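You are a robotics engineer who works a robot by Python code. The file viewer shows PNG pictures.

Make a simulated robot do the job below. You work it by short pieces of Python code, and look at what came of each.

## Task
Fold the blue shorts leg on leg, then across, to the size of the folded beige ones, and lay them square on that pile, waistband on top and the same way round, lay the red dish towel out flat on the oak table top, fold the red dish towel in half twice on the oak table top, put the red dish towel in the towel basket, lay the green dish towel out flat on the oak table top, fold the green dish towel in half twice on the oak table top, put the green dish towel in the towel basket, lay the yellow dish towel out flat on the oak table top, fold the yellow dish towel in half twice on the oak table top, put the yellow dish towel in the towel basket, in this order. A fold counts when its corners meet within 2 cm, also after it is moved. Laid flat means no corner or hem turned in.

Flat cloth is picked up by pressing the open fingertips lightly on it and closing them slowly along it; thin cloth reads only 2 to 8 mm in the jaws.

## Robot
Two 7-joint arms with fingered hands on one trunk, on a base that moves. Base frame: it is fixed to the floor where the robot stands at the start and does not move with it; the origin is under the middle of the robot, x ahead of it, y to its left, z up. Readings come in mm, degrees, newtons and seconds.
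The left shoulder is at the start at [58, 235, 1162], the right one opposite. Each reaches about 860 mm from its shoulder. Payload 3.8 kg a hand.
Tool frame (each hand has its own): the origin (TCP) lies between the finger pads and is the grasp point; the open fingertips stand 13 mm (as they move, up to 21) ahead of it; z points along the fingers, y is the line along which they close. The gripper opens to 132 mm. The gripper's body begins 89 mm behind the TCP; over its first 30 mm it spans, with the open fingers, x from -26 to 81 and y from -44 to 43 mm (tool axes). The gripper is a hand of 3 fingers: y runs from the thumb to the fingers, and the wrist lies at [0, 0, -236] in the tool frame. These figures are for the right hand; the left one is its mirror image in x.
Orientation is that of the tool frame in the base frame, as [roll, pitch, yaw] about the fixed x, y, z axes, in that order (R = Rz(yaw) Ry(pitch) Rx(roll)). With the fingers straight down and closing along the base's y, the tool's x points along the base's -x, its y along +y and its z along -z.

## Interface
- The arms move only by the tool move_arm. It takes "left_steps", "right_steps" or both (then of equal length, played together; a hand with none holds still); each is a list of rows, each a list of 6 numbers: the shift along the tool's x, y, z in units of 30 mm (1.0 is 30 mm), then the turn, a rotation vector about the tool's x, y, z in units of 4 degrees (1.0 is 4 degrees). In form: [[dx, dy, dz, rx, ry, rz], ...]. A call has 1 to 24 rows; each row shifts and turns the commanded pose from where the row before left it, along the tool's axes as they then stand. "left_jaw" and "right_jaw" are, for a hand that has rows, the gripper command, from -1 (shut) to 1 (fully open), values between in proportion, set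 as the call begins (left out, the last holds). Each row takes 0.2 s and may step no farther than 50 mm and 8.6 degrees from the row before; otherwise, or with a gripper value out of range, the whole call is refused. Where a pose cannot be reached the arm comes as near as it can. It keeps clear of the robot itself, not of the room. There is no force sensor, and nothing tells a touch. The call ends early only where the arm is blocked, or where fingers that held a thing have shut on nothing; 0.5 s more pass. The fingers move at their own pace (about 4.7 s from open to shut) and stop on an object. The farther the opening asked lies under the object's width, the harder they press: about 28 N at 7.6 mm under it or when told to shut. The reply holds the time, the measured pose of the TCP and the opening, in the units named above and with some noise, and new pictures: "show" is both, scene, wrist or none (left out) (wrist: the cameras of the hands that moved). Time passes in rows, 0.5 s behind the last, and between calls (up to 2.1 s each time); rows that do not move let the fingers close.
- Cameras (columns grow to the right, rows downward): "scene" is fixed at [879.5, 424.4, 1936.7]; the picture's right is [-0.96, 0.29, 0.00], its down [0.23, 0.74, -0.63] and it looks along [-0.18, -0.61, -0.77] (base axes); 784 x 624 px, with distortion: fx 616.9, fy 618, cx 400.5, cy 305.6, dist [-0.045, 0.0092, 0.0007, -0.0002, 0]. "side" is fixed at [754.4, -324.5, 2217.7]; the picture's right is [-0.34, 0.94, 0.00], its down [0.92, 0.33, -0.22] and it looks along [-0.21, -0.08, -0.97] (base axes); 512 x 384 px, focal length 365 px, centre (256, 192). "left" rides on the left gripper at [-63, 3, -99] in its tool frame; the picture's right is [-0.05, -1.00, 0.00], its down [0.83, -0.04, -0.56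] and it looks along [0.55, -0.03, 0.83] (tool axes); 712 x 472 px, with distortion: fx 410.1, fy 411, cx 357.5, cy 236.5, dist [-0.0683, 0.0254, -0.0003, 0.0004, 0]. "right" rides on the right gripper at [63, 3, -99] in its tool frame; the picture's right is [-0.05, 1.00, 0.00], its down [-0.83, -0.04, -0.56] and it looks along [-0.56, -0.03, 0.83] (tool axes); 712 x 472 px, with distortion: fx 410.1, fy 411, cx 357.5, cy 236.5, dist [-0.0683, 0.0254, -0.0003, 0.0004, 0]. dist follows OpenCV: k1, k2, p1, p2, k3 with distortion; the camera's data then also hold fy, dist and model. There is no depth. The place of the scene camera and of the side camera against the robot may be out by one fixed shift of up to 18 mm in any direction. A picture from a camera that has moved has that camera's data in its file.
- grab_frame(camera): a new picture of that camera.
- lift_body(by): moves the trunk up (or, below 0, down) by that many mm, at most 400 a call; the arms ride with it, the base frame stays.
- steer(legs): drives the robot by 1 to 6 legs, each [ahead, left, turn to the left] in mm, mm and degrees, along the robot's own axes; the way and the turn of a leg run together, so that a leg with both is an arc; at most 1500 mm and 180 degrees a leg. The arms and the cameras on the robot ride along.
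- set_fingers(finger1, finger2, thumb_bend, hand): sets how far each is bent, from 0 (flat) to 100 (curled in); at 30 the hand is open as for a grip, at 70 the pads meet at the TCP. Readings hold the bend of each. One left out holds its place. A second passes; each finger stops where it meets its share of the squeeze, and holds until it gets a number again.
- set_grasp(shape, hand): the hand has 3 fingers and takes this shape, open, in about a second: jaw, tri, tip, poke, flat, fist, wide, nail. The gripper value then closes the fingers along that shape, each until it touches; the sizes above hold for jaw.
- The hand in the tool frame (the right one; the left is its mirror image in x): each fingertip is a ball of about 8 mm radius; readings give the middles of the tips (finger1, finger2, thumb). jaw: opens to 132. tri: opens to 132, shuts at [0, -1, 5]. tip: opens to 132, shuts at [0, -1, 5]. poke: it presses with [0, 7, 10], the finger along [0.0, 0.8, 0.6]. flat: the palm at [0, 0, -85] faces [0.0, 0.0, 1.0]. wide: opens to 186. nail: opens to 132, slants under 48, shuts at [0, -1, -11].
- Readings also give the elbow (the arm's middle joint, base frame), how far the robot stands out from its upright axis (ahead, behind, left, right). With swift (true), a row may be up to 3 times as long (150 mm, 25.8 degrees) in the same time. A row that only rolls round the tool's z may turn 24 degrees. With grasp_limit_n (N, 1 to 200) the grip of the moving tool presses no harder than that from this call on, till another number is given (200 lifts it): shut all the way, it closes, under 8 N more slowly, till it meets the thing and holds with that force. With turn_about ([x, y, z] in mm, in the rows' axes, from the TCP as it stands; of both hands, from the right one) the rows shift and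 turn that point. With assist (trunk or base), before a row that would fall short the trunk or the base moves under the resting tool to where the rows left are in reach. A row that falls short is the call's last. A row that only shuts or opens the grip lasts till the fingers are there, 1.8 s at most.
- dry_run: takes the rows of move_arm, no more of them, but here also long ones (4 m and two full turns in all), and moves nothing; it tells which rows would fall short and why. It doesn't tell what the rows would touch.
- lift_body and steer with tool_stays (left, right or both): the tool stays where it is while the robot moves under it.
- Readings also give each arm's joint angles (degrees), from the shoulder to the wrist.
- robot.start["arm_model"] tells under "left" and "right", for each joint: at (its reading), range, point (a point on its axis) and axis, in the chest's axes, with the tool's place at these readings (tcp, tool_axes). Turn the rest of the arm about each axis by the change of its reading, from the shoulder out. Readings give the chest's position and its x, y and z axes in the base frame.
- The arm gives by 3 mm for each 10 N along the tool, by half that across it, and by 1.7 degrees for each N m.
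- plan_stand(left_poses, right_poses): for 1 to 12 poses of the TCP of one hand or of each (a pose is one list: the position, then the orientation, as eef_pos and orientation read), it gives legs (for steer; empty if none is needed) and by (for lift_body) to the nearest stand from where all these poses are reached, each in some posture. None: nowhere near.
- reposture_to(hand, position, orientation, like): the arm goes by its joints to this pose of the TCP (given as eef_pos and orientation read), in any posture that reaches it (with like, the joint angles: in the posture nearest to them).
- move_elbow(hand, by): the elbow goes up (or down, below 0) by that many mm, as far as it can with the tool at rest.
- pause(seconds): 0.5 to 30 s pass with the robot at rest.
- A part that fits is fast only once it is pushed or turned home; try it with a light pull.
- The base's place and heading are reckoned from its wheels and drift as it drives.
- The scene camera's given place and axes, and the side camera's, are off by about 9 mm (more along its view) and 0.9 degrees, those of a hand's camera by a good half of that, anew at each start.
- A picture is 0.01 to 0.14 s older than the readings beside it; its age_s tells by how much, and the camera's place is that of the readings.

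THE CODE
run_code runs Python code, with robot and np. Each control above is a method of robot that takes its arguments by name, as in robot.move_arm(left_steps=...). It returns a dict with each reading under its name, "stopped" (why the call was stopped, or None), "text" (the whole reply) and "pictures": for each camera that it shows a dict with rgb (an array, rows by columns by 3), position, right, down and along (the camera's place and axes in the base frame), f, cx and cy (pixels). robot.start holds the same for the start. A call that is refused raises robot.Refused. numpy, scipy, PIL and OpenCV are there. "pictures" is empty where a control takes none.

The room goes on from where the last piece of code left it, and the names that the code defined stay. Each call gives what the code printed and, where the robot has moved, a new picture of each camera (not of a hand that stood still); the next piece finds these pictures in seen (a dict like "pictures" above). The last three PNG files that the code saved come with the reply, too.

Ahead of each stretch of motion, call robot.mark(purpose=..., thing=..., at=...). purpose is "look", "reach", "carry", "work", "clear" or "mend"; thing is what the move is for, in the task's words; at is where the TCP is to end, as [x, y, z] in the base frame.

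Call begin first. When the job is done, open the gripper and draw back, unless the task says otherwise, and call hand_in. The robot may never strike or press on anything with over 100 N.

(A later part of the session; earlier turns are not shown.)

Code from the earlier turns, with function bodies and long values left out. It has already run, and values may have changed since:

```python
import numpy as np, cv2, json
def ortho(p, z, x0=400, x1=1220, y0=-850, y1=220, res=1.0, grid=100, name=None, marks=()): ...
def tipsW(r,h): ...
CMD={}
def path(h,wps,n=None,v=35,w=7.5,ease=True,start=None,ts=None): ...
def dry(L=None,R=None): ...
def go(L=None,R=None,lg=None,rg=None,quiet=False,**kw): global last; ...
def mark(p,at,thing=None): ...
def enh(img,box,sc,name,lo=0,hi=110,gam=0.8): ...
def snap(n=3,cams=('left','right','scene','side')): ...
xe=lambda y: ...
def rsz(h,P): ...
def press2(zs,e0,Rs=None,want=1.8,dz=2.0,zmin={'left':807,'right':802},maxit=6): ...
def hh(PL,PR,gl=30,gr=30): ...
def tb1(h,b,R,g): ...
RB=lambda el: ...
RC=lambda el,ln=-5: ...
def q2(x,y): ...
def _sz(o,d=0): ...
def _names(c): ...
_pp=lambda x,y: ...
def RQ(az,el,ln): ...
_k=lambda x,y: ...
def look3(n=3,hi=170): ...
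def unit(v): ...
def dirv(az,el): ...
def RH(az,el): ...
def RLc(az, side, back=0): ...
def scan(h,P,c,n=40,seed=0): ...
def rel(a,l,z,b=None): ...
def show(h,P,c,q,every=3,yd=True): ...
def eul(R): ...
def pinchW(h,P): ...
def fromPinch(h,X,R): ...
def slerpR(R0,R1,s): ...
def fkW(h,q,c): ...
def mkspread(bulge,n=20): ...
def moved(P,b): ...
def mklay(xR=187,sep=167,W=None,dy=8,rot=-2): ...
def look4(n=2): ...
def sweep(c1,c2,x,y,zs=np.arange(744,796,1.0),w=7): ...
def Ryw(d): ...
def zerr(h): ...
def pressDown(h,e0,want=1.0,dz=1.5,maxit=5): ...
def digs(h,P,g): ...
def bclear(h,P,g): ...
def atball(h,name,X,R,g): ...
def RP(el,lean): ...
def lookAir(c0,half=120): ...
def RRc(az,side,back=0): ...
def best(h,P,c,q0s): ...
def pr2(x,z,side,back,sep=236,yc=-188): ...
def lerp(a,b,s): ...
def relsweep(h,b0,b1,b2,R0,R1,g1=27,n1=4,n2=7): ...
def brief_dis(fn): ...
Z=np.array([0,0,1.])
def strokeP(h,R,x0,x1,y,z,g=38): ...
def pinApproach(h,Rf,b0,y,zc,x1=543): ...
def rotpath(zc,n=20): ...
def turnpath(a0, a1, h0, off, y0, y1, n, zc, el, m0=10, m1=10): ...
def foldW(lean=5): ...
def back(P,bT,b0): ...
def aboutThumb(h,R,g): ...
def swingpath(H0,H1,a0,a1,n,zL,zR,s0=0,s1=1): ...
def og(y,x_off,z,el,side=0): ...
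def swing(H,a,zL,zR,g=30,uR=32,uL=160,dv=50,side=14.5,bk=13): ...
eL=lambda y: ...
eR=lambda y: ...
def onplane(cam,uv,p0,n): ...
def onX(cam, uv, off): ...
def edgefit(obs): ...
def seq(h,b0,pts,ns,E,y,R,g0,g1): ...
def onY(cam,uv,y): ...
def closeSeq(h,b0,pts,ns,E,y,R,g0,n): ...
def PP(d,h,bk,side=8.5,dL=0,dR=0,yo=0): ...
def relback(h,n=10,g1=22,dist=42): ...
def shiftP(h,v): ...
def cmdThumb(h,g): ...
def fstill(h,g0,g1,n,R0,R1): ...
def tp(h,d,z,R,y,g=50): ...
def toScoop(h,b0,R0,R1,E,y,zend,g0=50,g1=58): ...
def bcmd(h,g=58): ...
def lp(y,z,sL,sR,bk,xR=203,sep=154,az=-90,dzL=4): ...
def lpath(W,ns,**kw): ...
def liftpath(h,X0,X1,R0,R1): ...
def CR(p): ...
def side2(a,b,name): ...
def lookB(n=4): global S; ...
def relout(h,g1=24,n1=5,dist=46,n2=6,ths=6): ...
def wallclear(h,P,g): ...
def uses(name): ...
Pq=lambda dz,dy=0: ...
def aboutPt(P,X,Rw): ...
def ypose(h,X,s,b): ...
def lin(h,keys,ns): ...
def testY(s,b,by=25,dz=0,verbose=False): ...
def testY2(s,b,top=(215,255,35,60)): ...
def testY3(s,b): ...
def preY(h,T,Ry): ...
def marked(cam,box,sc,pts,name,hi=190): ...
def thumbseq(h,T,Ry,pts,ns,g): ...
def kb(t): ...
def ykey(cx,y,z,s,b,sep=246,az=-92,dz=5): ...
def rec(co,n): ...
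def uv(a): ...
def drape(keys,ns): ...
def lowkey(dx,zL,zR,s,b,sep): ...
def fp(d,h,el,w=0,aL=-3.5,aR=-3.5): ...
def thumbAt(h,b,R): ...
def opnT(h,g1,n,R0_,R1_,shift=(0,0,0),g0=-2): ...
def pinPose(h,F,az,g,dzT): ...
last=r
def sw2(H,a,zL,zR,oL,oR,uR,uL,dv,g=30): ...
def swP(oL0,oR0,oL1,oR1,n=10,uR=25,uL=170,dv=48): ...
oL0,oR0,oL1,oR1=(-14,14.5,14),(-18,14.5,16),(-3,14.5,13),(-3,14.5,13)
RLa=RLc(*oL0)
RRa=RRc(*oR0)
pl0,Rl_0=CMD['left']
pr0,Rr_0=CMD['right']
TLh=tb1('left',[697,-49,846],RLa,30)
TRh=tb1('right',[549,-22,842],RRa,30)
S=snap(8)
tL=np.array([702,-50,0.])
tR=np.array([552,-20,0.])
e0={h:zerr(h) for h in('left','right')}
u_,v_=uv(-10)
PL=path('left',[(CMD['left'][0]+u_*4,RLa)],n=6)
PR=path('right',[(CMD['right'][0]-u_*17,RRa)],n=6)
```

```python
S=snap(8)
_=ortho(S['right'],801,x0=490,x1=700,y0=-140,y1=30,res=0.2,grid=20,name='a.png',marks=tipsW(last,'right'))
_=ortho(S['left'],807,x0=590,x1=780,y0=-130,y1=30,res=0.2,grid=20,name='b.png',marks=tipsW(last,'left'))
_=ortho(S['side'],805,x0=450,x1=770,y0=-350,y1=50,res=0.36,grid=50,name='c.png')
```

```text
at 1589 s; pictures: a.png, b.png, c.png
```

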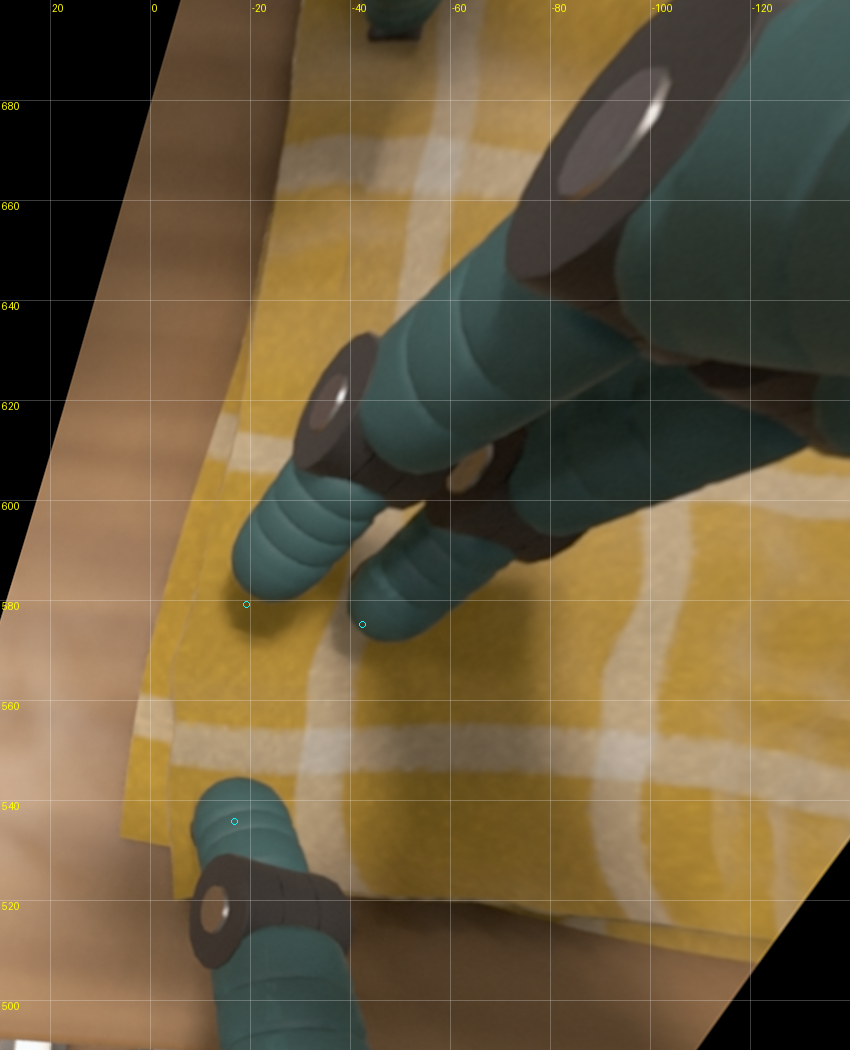

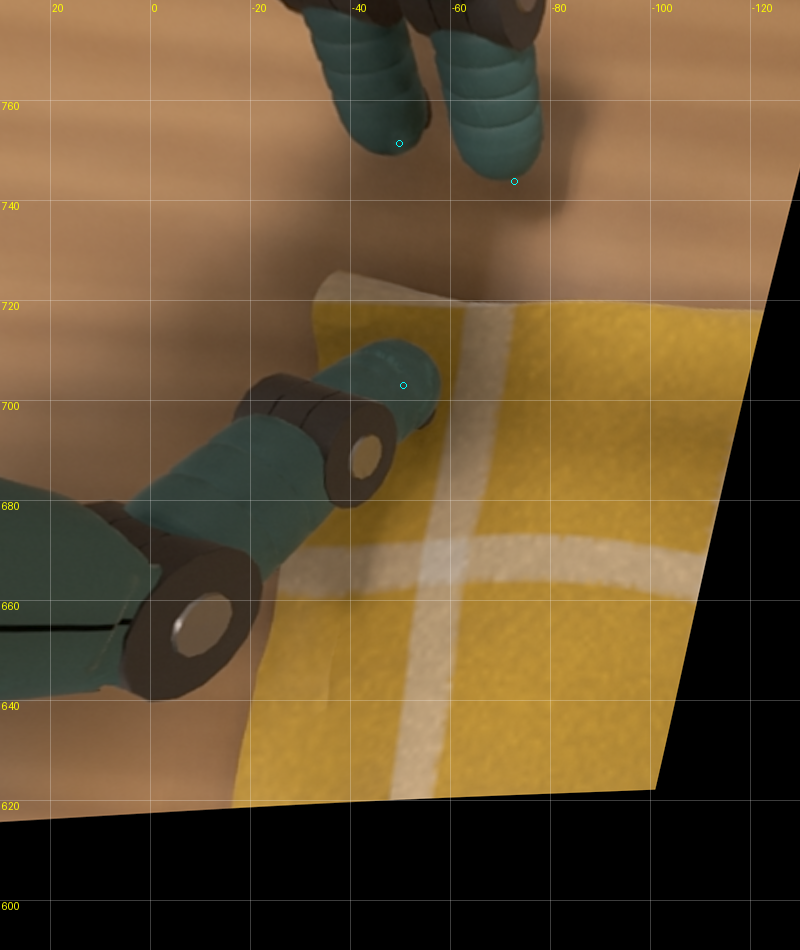

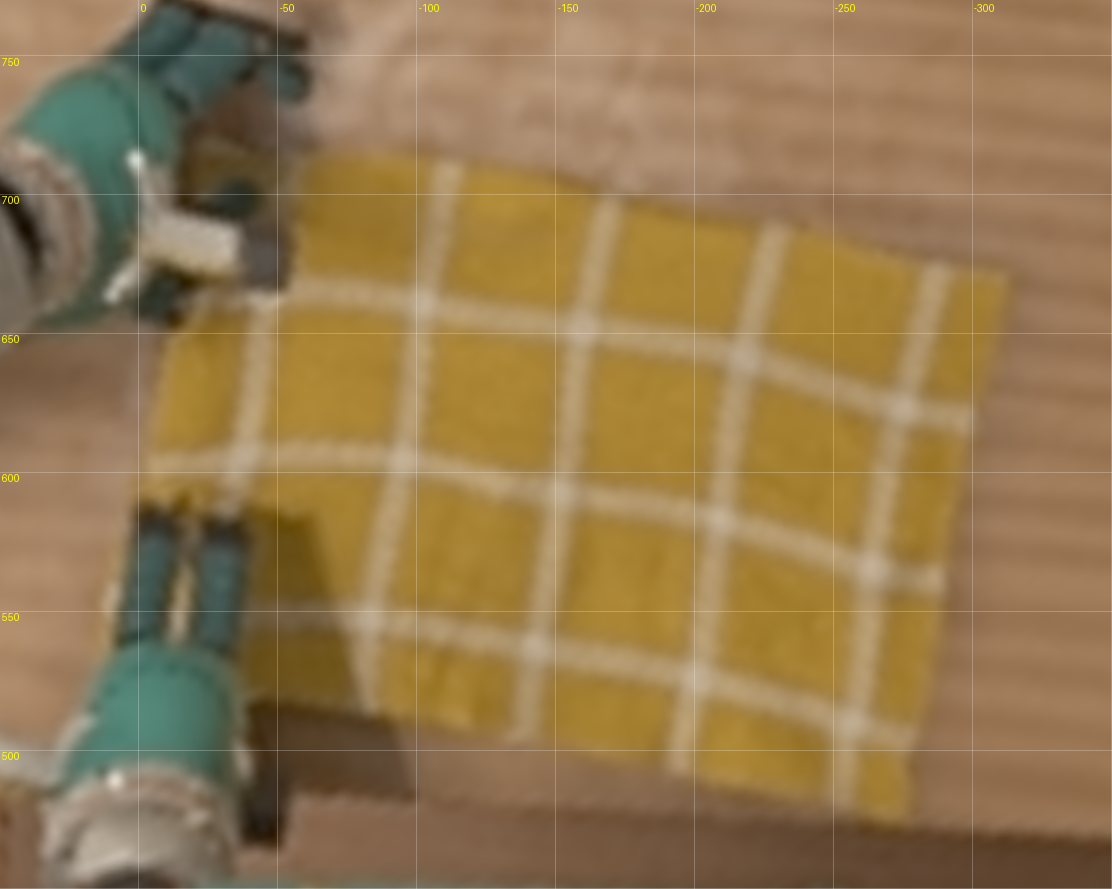

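```python
PR=path('right',[tb1('right',b,RRa,30) for b in ([536,-16,815],[547,0.8,817],[549,1.0,810],[549,1.0,804.6])],n=7)
print(hh([CMD['left']]*7,PR,30,30))
mark('mend',PR[-1][0])
go(None,PR,quiet=True)
print(tipsW(last,'right').round(1))
```

```text
[45, 44, 40, 35, 32, 31, 32]
  err right [-0.6  0.3  2.6] [ 0.  -0.1  0.2] gap 29.6 tipz [823.  817.2 807.6]
[[591.9  -1.  823. ]
 [588.  -24.3 817.2]
 [548.5   1.2 807.6]]
at 1591 s; pictures: scene, right, side
```

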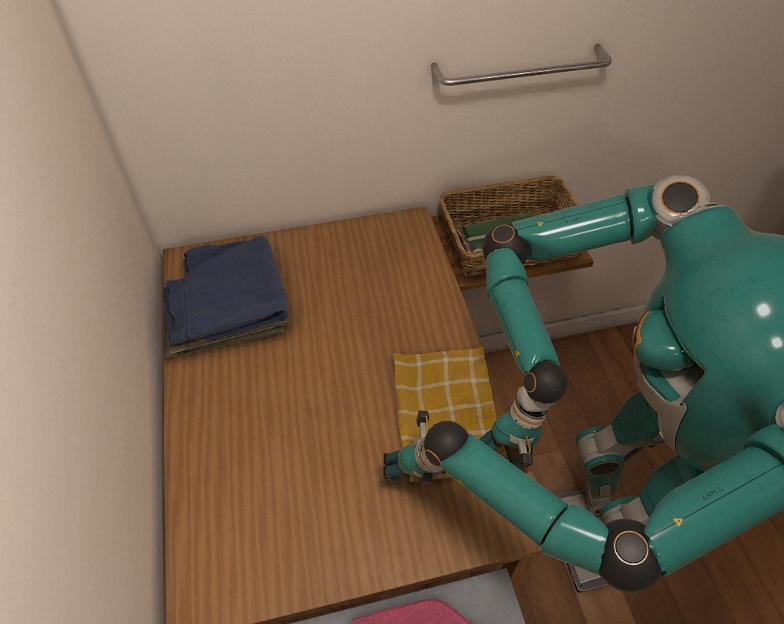

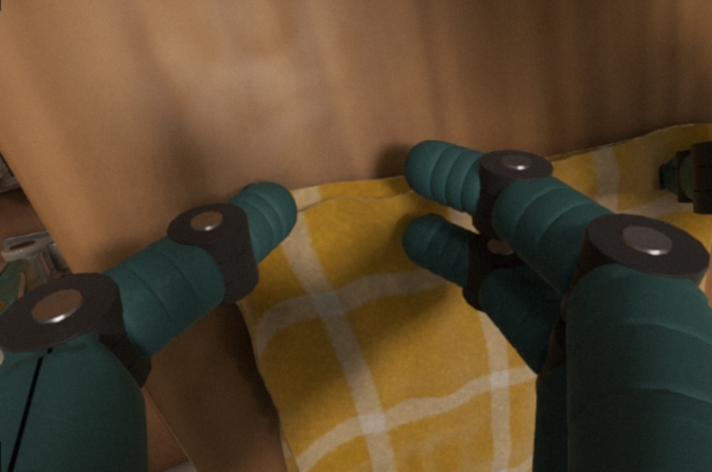

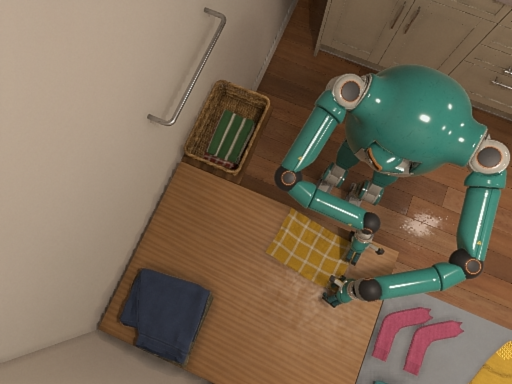

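```python
S=snap(10,('right',))
_=ortho(S['right'],800,x0=500,x1=690,y0=-110,y1=30,res=0.18,grid=20,name='a.png',marks=tipsW(last,'right'))
print(S['right']['position'])
```

```text
[555.4  32.5 922.9]
at 1591 s; pictures: a.png
```

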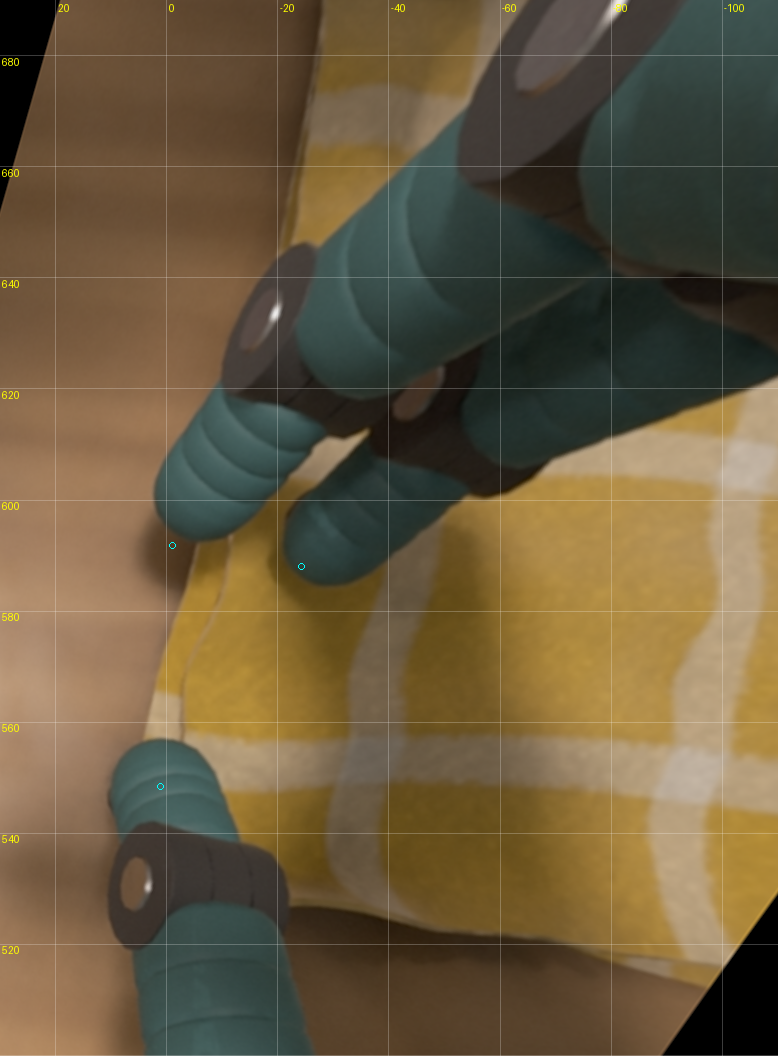

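```python
PR=path('right',[tb1('right',[536.5,2.0,805.2],RRa,30)],n=4)
go(None,PR,quiet=True)
print(tipsW(last,'right').round(1))
```

```text
err right [0.3 0.3 0.9] [-0.  -0.1  0.2] gap 30.0 tipz [821.9 816.1 806.7]
[[580.3   0.  821.9]
 [576.4 -23.3 816.1]
 [536.6   1.6 806.7]]
at 1593 s; pictures: scene, right, side
```

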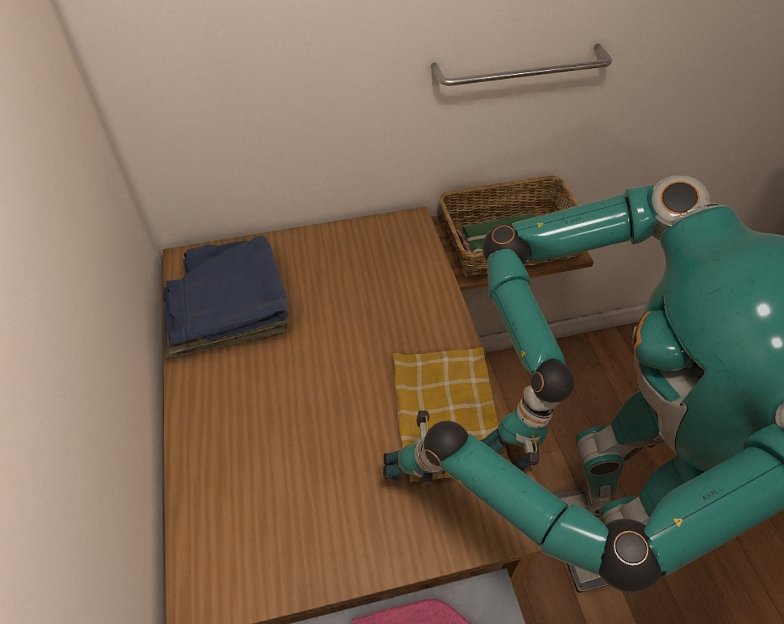

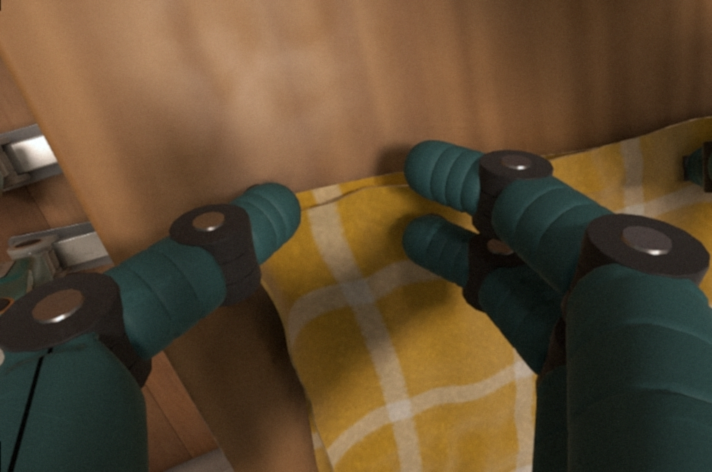

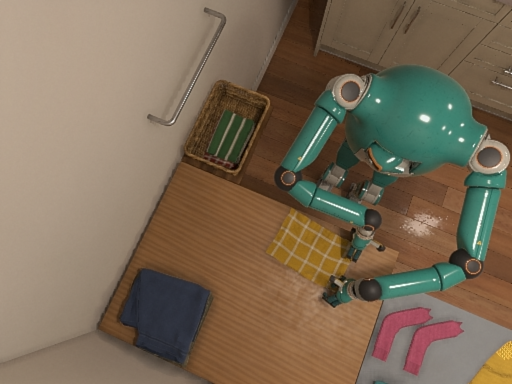

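```python
S=snap(10,('right',))
_=ortho(S['right'],800,x0=500,x1=690,y0=-110,y1=30,res=0.18,grid=20,name='a.png',marks=tipsW(last,'right'))
```

```text
at 1593 s; pictures: a.png
```

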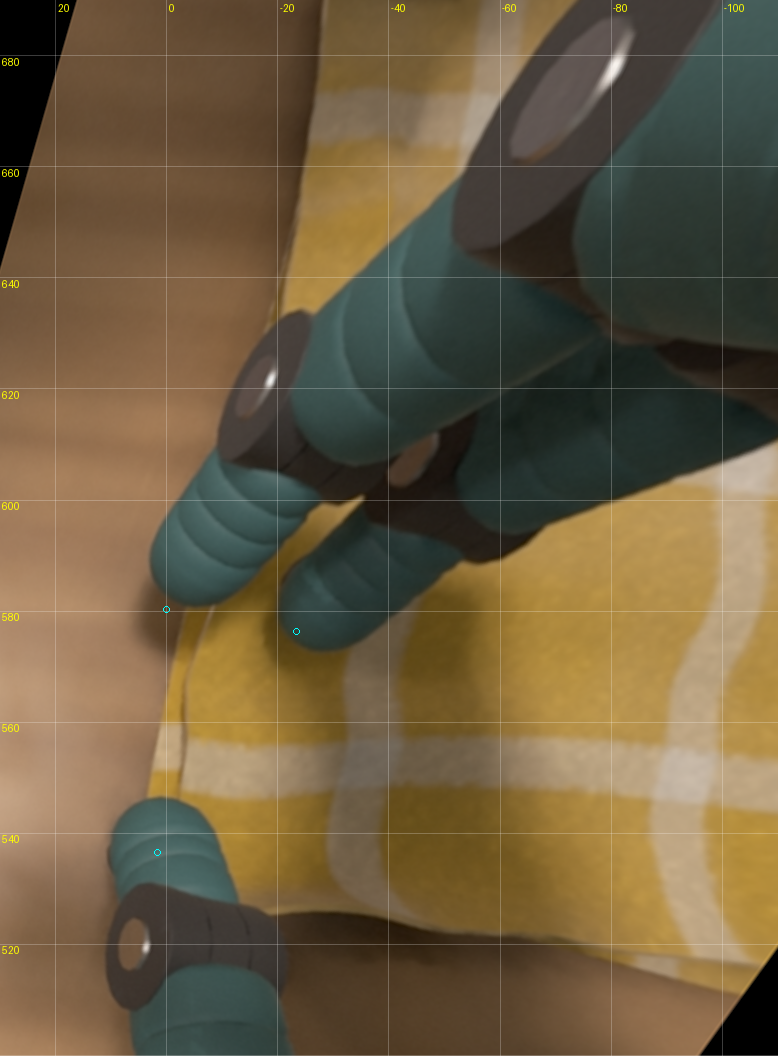

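```python
H0=(529,3); H1=(452,-112); A0=-9.0
def swS(s,zL,zR,uR=28,uL=168,dv=49):
    return sw2(lerp(H0,H1,s*s),A0+(87-A0)*s,zL,zR,lerp(oL0,oL1,s),lerp(oR0,oR1,s),uR,uL,dv)
a1,b1=swS(0,824,818); a0,b0=swS(0,811,805.2)
PL=path('left',[(CMD['left'][0]+Z*10,RLa),a1,a0],n=8); PR=path('right',[(CMD['right'][0]+Z*10,RRa),b1,b0],n=8)
print(hh(PL,PR,30,30),rsz('right',PR))
mark('work',swS(1,811,805)[1][0])
go(PL,PR,quiet=True)
print(tipsW(last,'left').round(1),tipsW(last,'right').round(1))
ss=[0.015,0.045,0.085,0.13,0.175,0.22,0.265,0.31,0.35,0.38]
Wp=[swS(s,811,805.2) for s in ss]; PL=[w[0] for w in Wp]; PR=[w[1] for w in Wp]
if zerr('left')>1.2 and zerr('right')>1.2:
    go(PL,PR,quiet=True)
    print(tipsW(last,'left').round(1),tipsW(last,'right').round(1))
```

```text
[44, 43, 37, 26, 18, 17, 17, 17] ([7, 4, 11, 16, 15, 9, 6, 7], [0.0, 0.0, 0.0, 0.0, 0.0, 0.0, 0.0, 0.0])
  err left [-1.2 -0.8  1.5] [0.  0.1 0. ] gap 31.2 tipz [826.7 819.5 814. ]
  err right [-0.5  0.6  2.3] [ 0.1 -0.1  0.2] gap 29.6 tipz [823.3 817.5 808.1]
[[725.4 -94.7 826.7]
 [733.  -71.8 819.5]
 [687.3 -72.9 814. ]] [[592.  -51.5 823.3]
 [588.1 -74.8 817.5]
 [548.3 -49.9 808.1]]
  err left [-0.6 -0.8  2.7] [-0.2 -0.1  0. ] gap 30.0 tipz [827.7 820.5 814. ]
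  err right [-0.6  0.6  2.6] [ 0.3 -0.1  0.2] gap 29.6 tipz [822.8 816.8 808.4]
[[729.9   0.4 827.7]
 [735.8  23.8 820.5]
 [688.1  19.7 814. ]] [[608.5 -41.6 822.8]
 [606.9 -65.1 816.8]
 [564.2 -43.8 808.4]]
at 1597 s; pictures: scene, right, left, side
```

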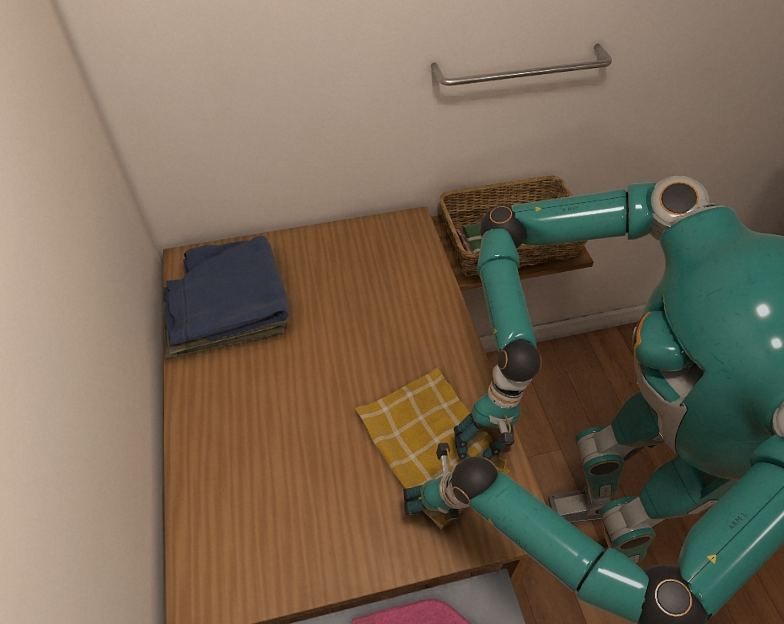

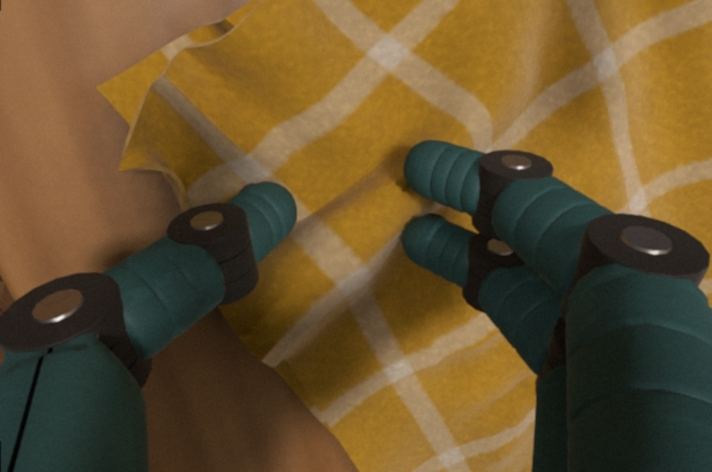

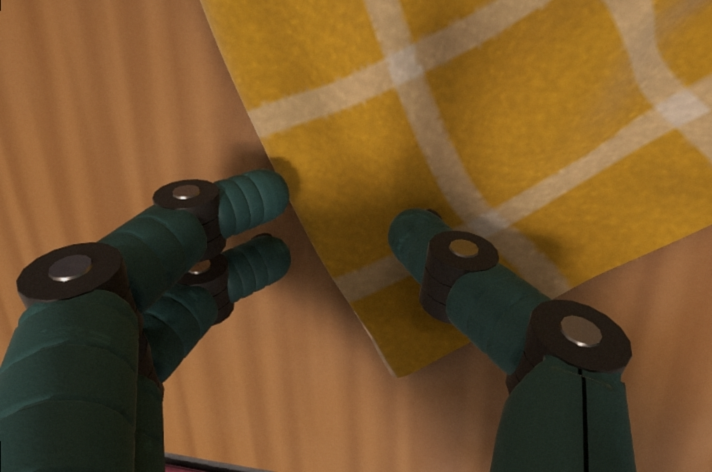

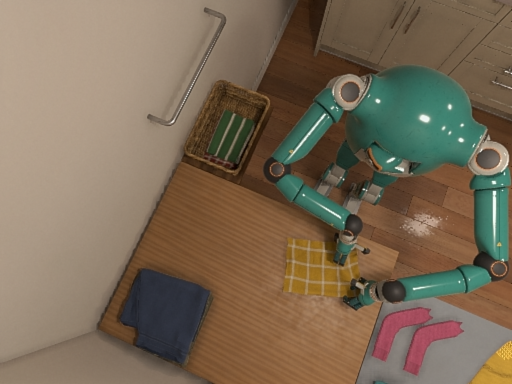

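```python
S=snap(8)
_=ortho(S['right'],801,x0=490,x1=700,y0=-180,y1=30,res=0.22,grid=20,name='a.png',marks=tipsW(last,'right'))
_=ortho(S['side'],805,x0=450,x1=850,y0=-320,y1=150,res=0.42,grid=50,name='c.png')
enh(S['scene']['rgb'],(340,350,540,540),5,'b.png',hi=190)
```

```text
at 1597 s; pictures: a.png, c.png, b.png
```

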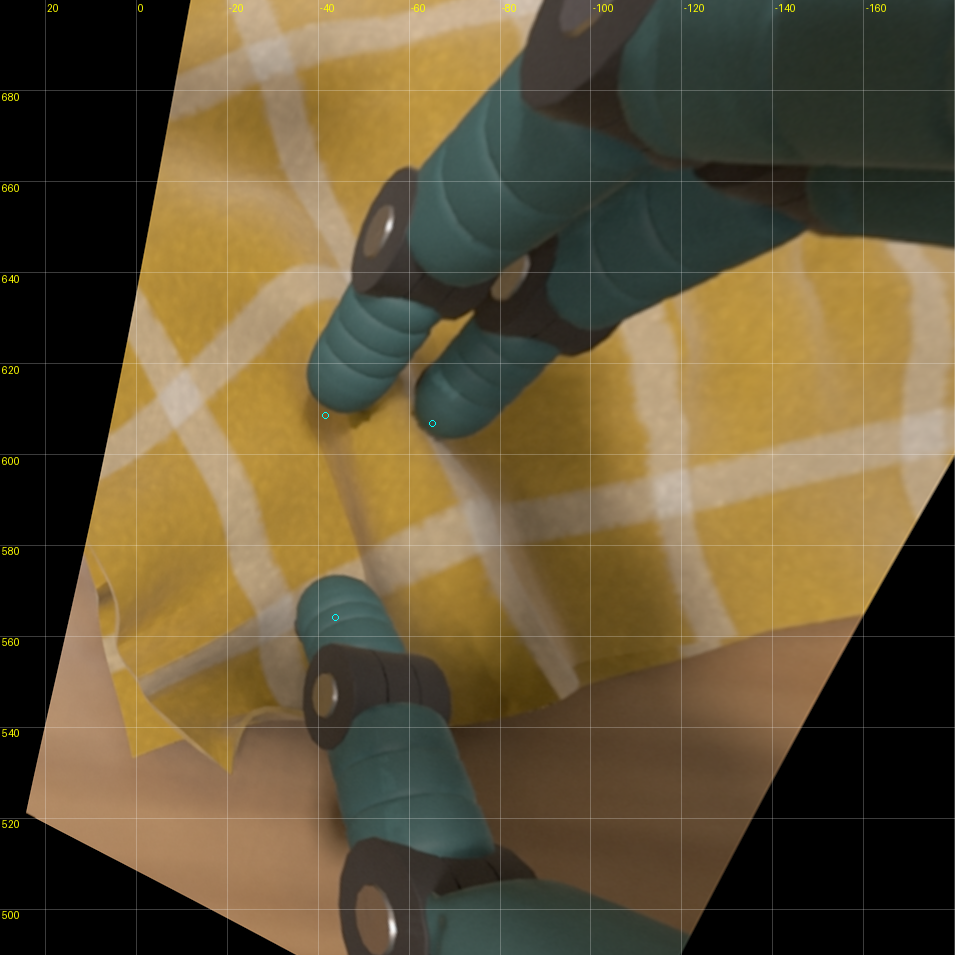

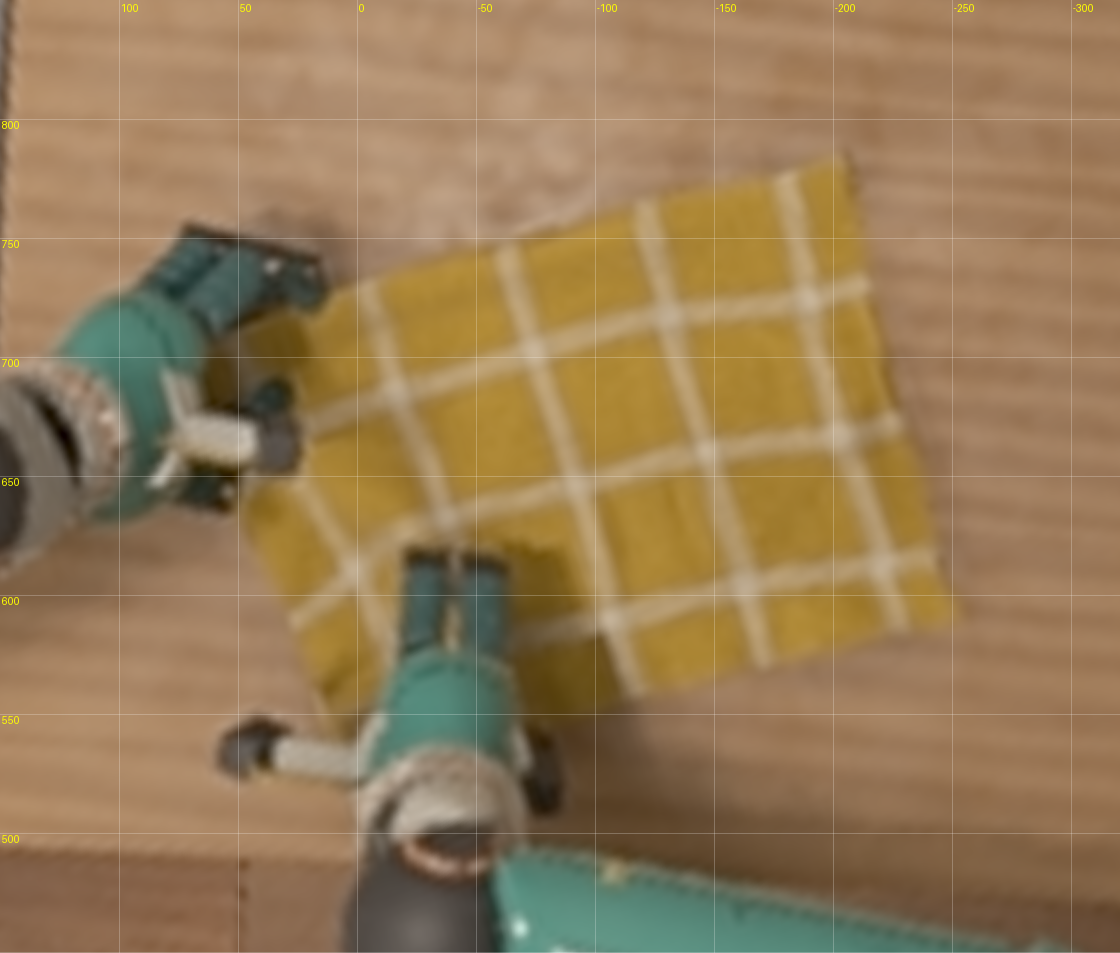

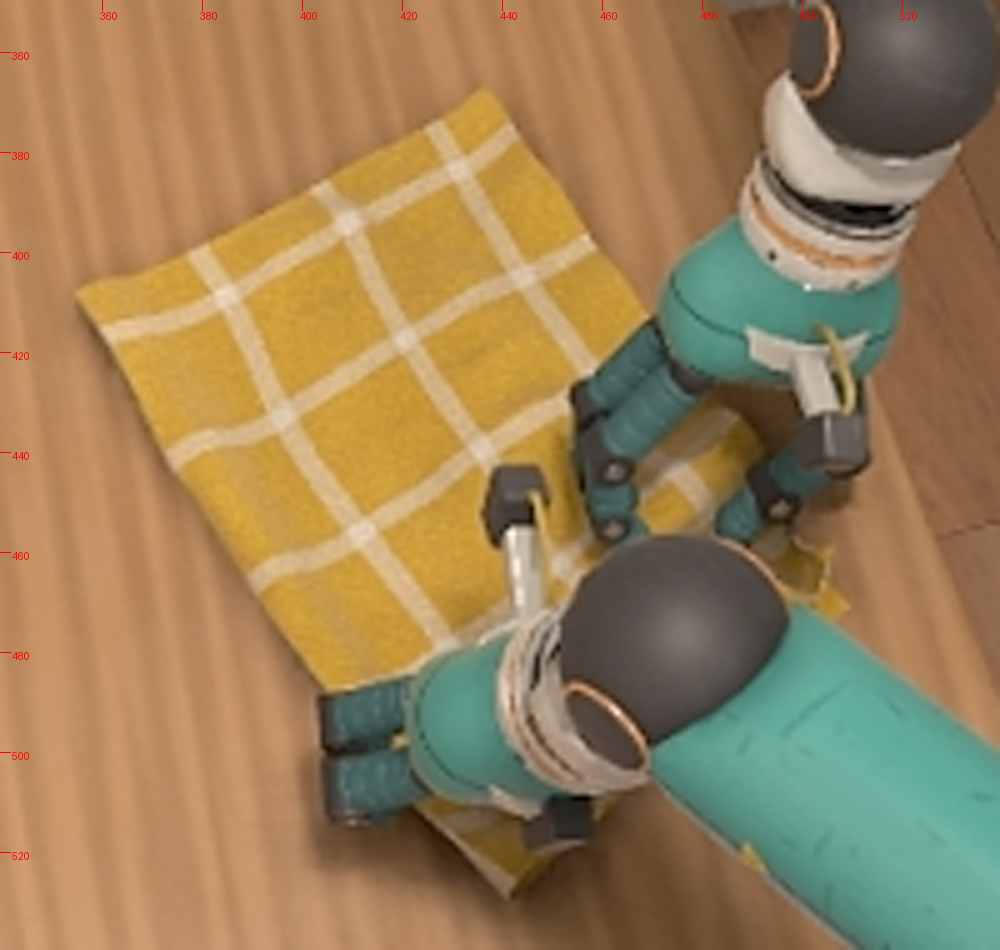

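```python
def towT(a):
    s=(a-27.2)/(87-27.2); u,v=uv(a); u0_,_v=uv(27.2); u1_,_v=uv(87)
    C0=np.array([660,-77,0.]); C1=np.array([601,-14,0.]); rho=87
    C=C0+rho*(u-u0_)+s*(C1-C0-rho*(u1_-u0_))
    M=C+99*v
    return M+70*u,M-70*u,s
def towP(a,zL=811.2,zR=805.5):
    l_,r_,s=towT(a)
    return tb1('left',l_+Z*zL,RLc(*lerp((-9.8,14.5,14),(-3,14.5,14),s)),30),tb1('right',r_+Z*zR,RRc(*lerp((-11,14.5,20),(-3,14.5,18),s)),30)
print([(a,towT(a)[0][:2].round().tolist(),towT(a)[1][:2].round().tolist(),round(towT(a)[1][0]-xe(towT(a)[1][1]))) for a in (27.2,40,50,60,70,80,87)])
a_,b_=towP(27.2)
Wp=[towP(a) for a in (29,32,35.5,39,42.5,46,49.5,53,55.5,57)]
PL=path('left',[a_],n=3,ease=False)+[w[0] for w in Wp]; PR=path('right',[b_],n=3,ease=False)+[w[1] for w in Wp]
print(hh(PL,PR,30,30),rsz('left',PL))
if dry(PL,PR):
    go(PL,PR,quiet=True)
    print(tipsW(last,'left').round(1),tipsW(last,'right').round(1))
```

```text
[(27.2, [677.0, 43.0], [552.0, -21.0], 69), (40, [642.0, 63.0], [535.0, -27.0], 52), (50, [613.0, 73.0], [523.0, -34.0], 40), (60, [583.0, 77.0], [513.0, -44.0], 31), (70, [553.0, 76.0], [505.0, -56.0], 24), (80, [525.0, 69.0], [500.0, -69.0], 19), (87, [506.0, 61.0], [498.0, -79.0], 18)]
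[55, 55, 54, 55, 56, 58, 60, 62, 59, 55, 51, 48, 47] ([9, 9, 9, 6, 10, 11, 11, 11, 11, 11, 11, 8, 5], [0.1, 0.1, 0.1, 0.2, 0.3, 0.4, 0.4, 0.4, 0.4, 0.4, 0.4, 0.3, 0.2])
every row is in reach
  err left [ 0.1 -0.8  2.1] [-0.2 -0.1 -0.2] gap 30.0 tipz [827.6 820.4 813.6]
  err right [0.1 0.4 2.5] [ 0.3 -0.2 -0.4] gap 29.6 tipz [826.  820.4 808.5]
[[634.   59.1 827.6]
 [638.6  82.8 820.4]
 [591.3  76.  813.6]] [[558.1 -34.4 826. ]
 [558.8 -58.  820.4]
 [515.3 -40.4 808.5]]
at 1600 s; pictures: scene, right, left, side
```

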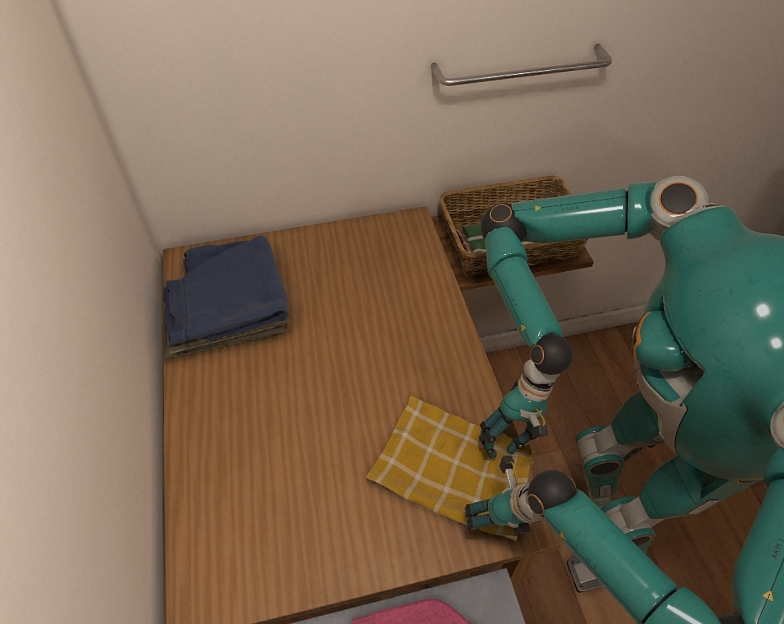

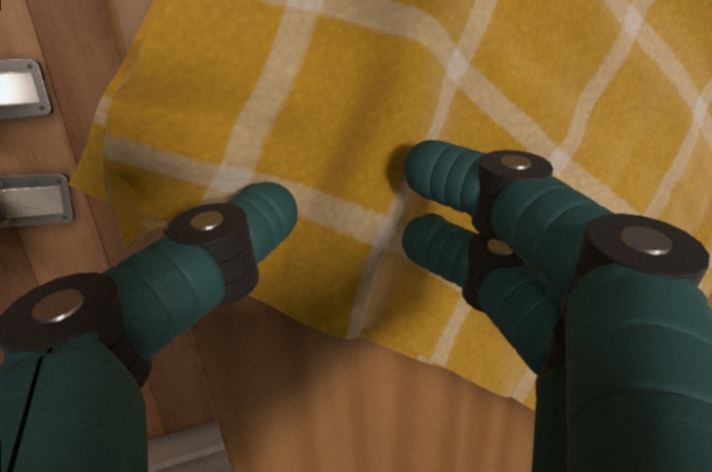

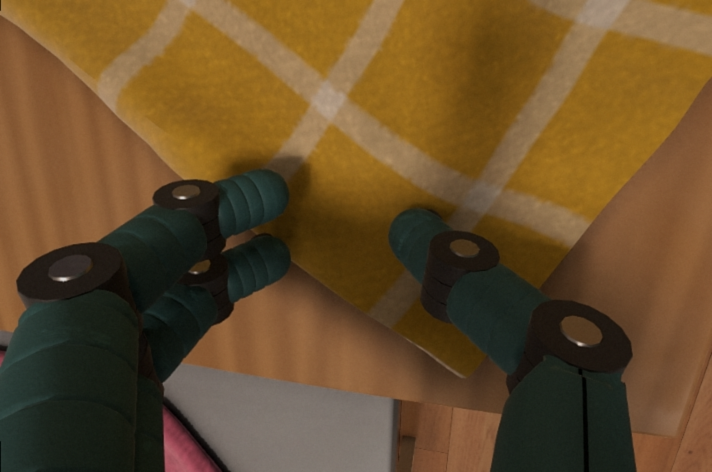

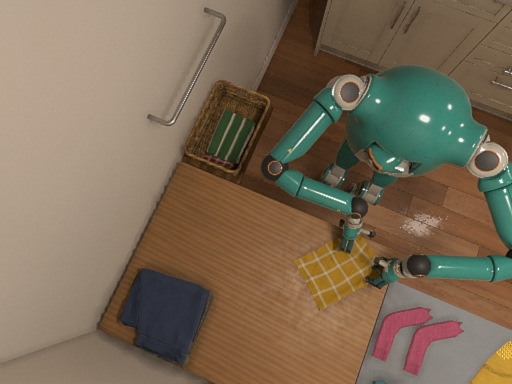

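```python
S=snap(8)
_=ortho(S['right'],801,x0=440,x1=680,y0=-160,y1=40,res=0.24,grid=20,name='a.png',marks=tipsW(last,'right'))
_=ortho(S['side'],805,x0=430,x1=850,y0=-260,y1=180,res=0.42,grid=50,name='c.png')
_=ortho(S['scene'],803,x0=430,x1=850,y0=-260,y1=180,res=0.42,grid=50,name='b.png')
```

```text
at 1600 s; pictures: a.png, c.png, b.png
```

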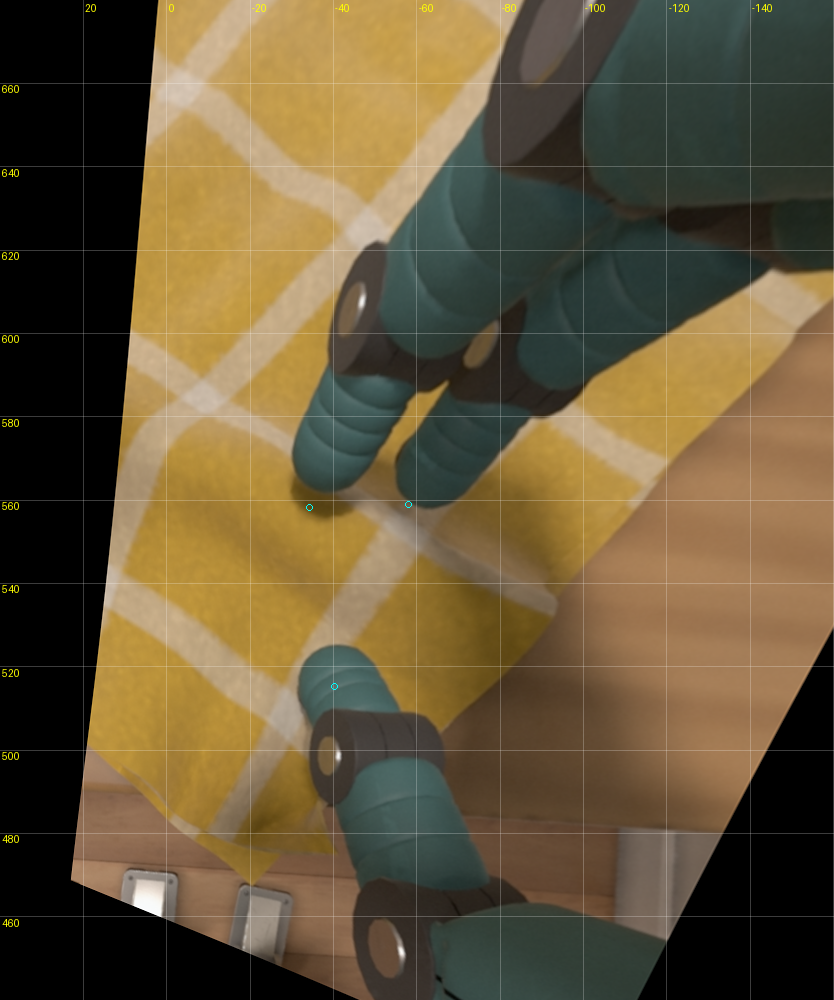

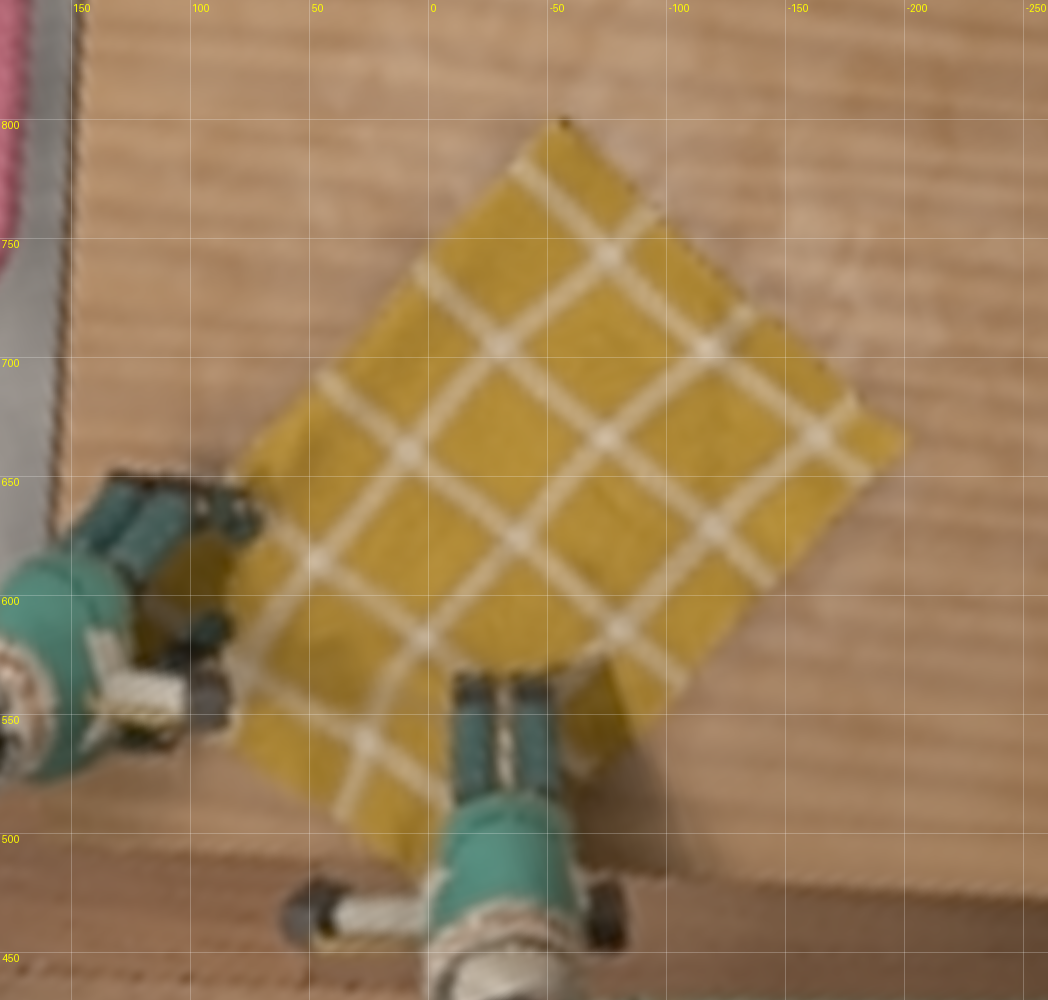

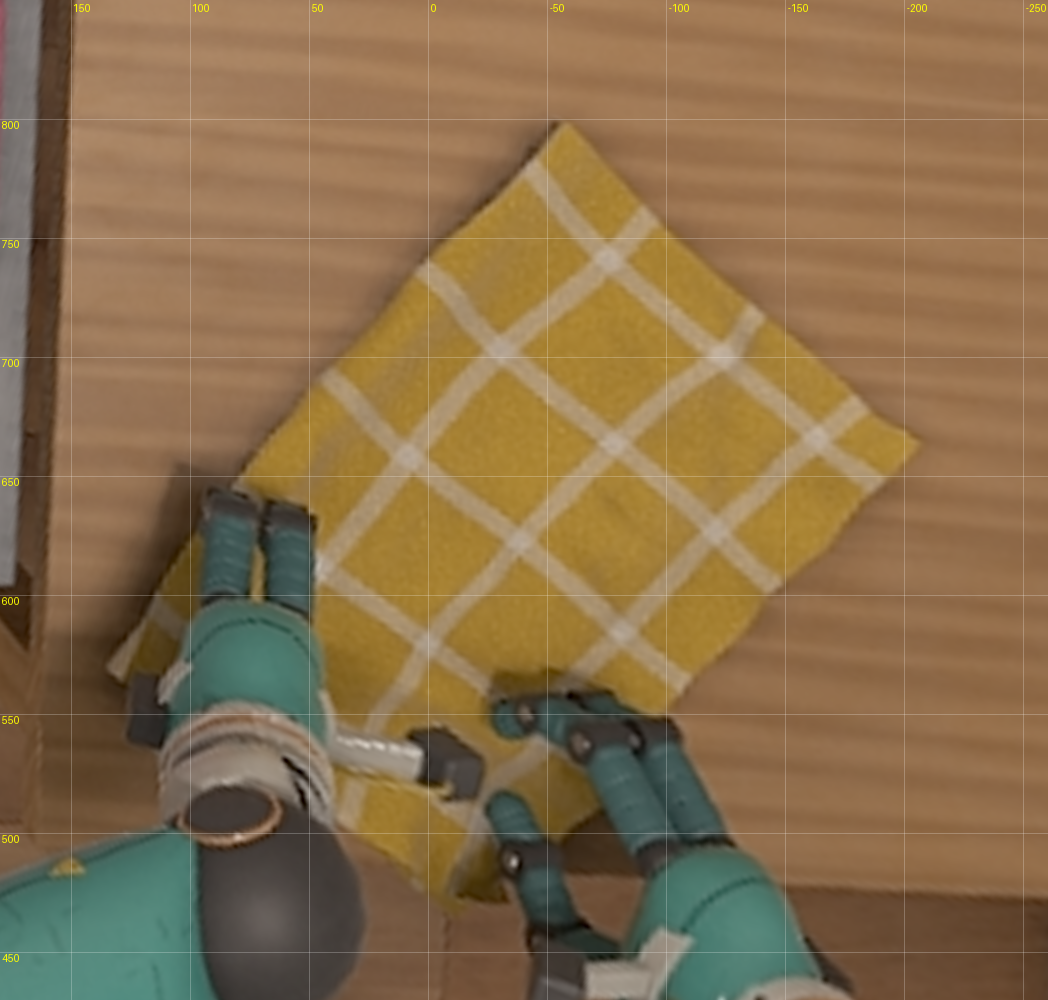

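```python
Wp=[towP(a) for a in (58.5,61.5,65,68.5,72,75.5,79,82.5,85.5,87)]
PL=[w[0] for w in Wp]; PR=[w[1] for w in Wp]
print(hh(PL,PR,30,30),rsz('left',PL))
if dry(PL,PR):
    go(PL,PR)
    print(tipsW(last,'left').round(1),tipsW(last,'right').round(1))
```

```text
[45, 42, 39, 36, 33, 31, 29, 27, 26, 26] ([5, 9, 10, 10, 10, 10, 10, 10, 9, 4], [0.2, 0.3, 0.4, 0.4, 0.4, 0.4, 0.4, 0.4, 0.3, 0.2])
every row is in reach
t 1602.7 stopped None base [118.6, -13.3, -8.1] chest [129.4, -14.2, 1147.2] trunk [-443.0, 39.0]
  left [526.7, 61.1, 822.0] [165.6, 14.1, 83.4] gap 28.1 q [ 70.  66. -68. 133.  57. -69.  89.] el [ 449.  418. 1083.]
  right [519.4, -79.9, 819.9] [161.2, -14.1, 91.7] gap 29.2 q [ 82.  46. -78. 123.  52. -70.  91.] el [ 399. -430. 1073.]
  err left [-0.7 -0.   0.8] [-0.  0. -0.] gap 28.1 tipz [825.2 819.6 812.5]
  err right [0.2 1.1 3. ] [ 0.3 -0.2  0.1] gap 29.2 tipz [825.8 820.  807.2]
[[547.7  47.2 825.2]
 [550.1  70.3 819.6]
 [506.8  60.9 812.5]] [[540.7 -68.7 825.8]
 [543.2 -92.2 820. ]
 [497.6 -76.7 807.2]]
at 1603 s; pictures: scene, right, left, side
```

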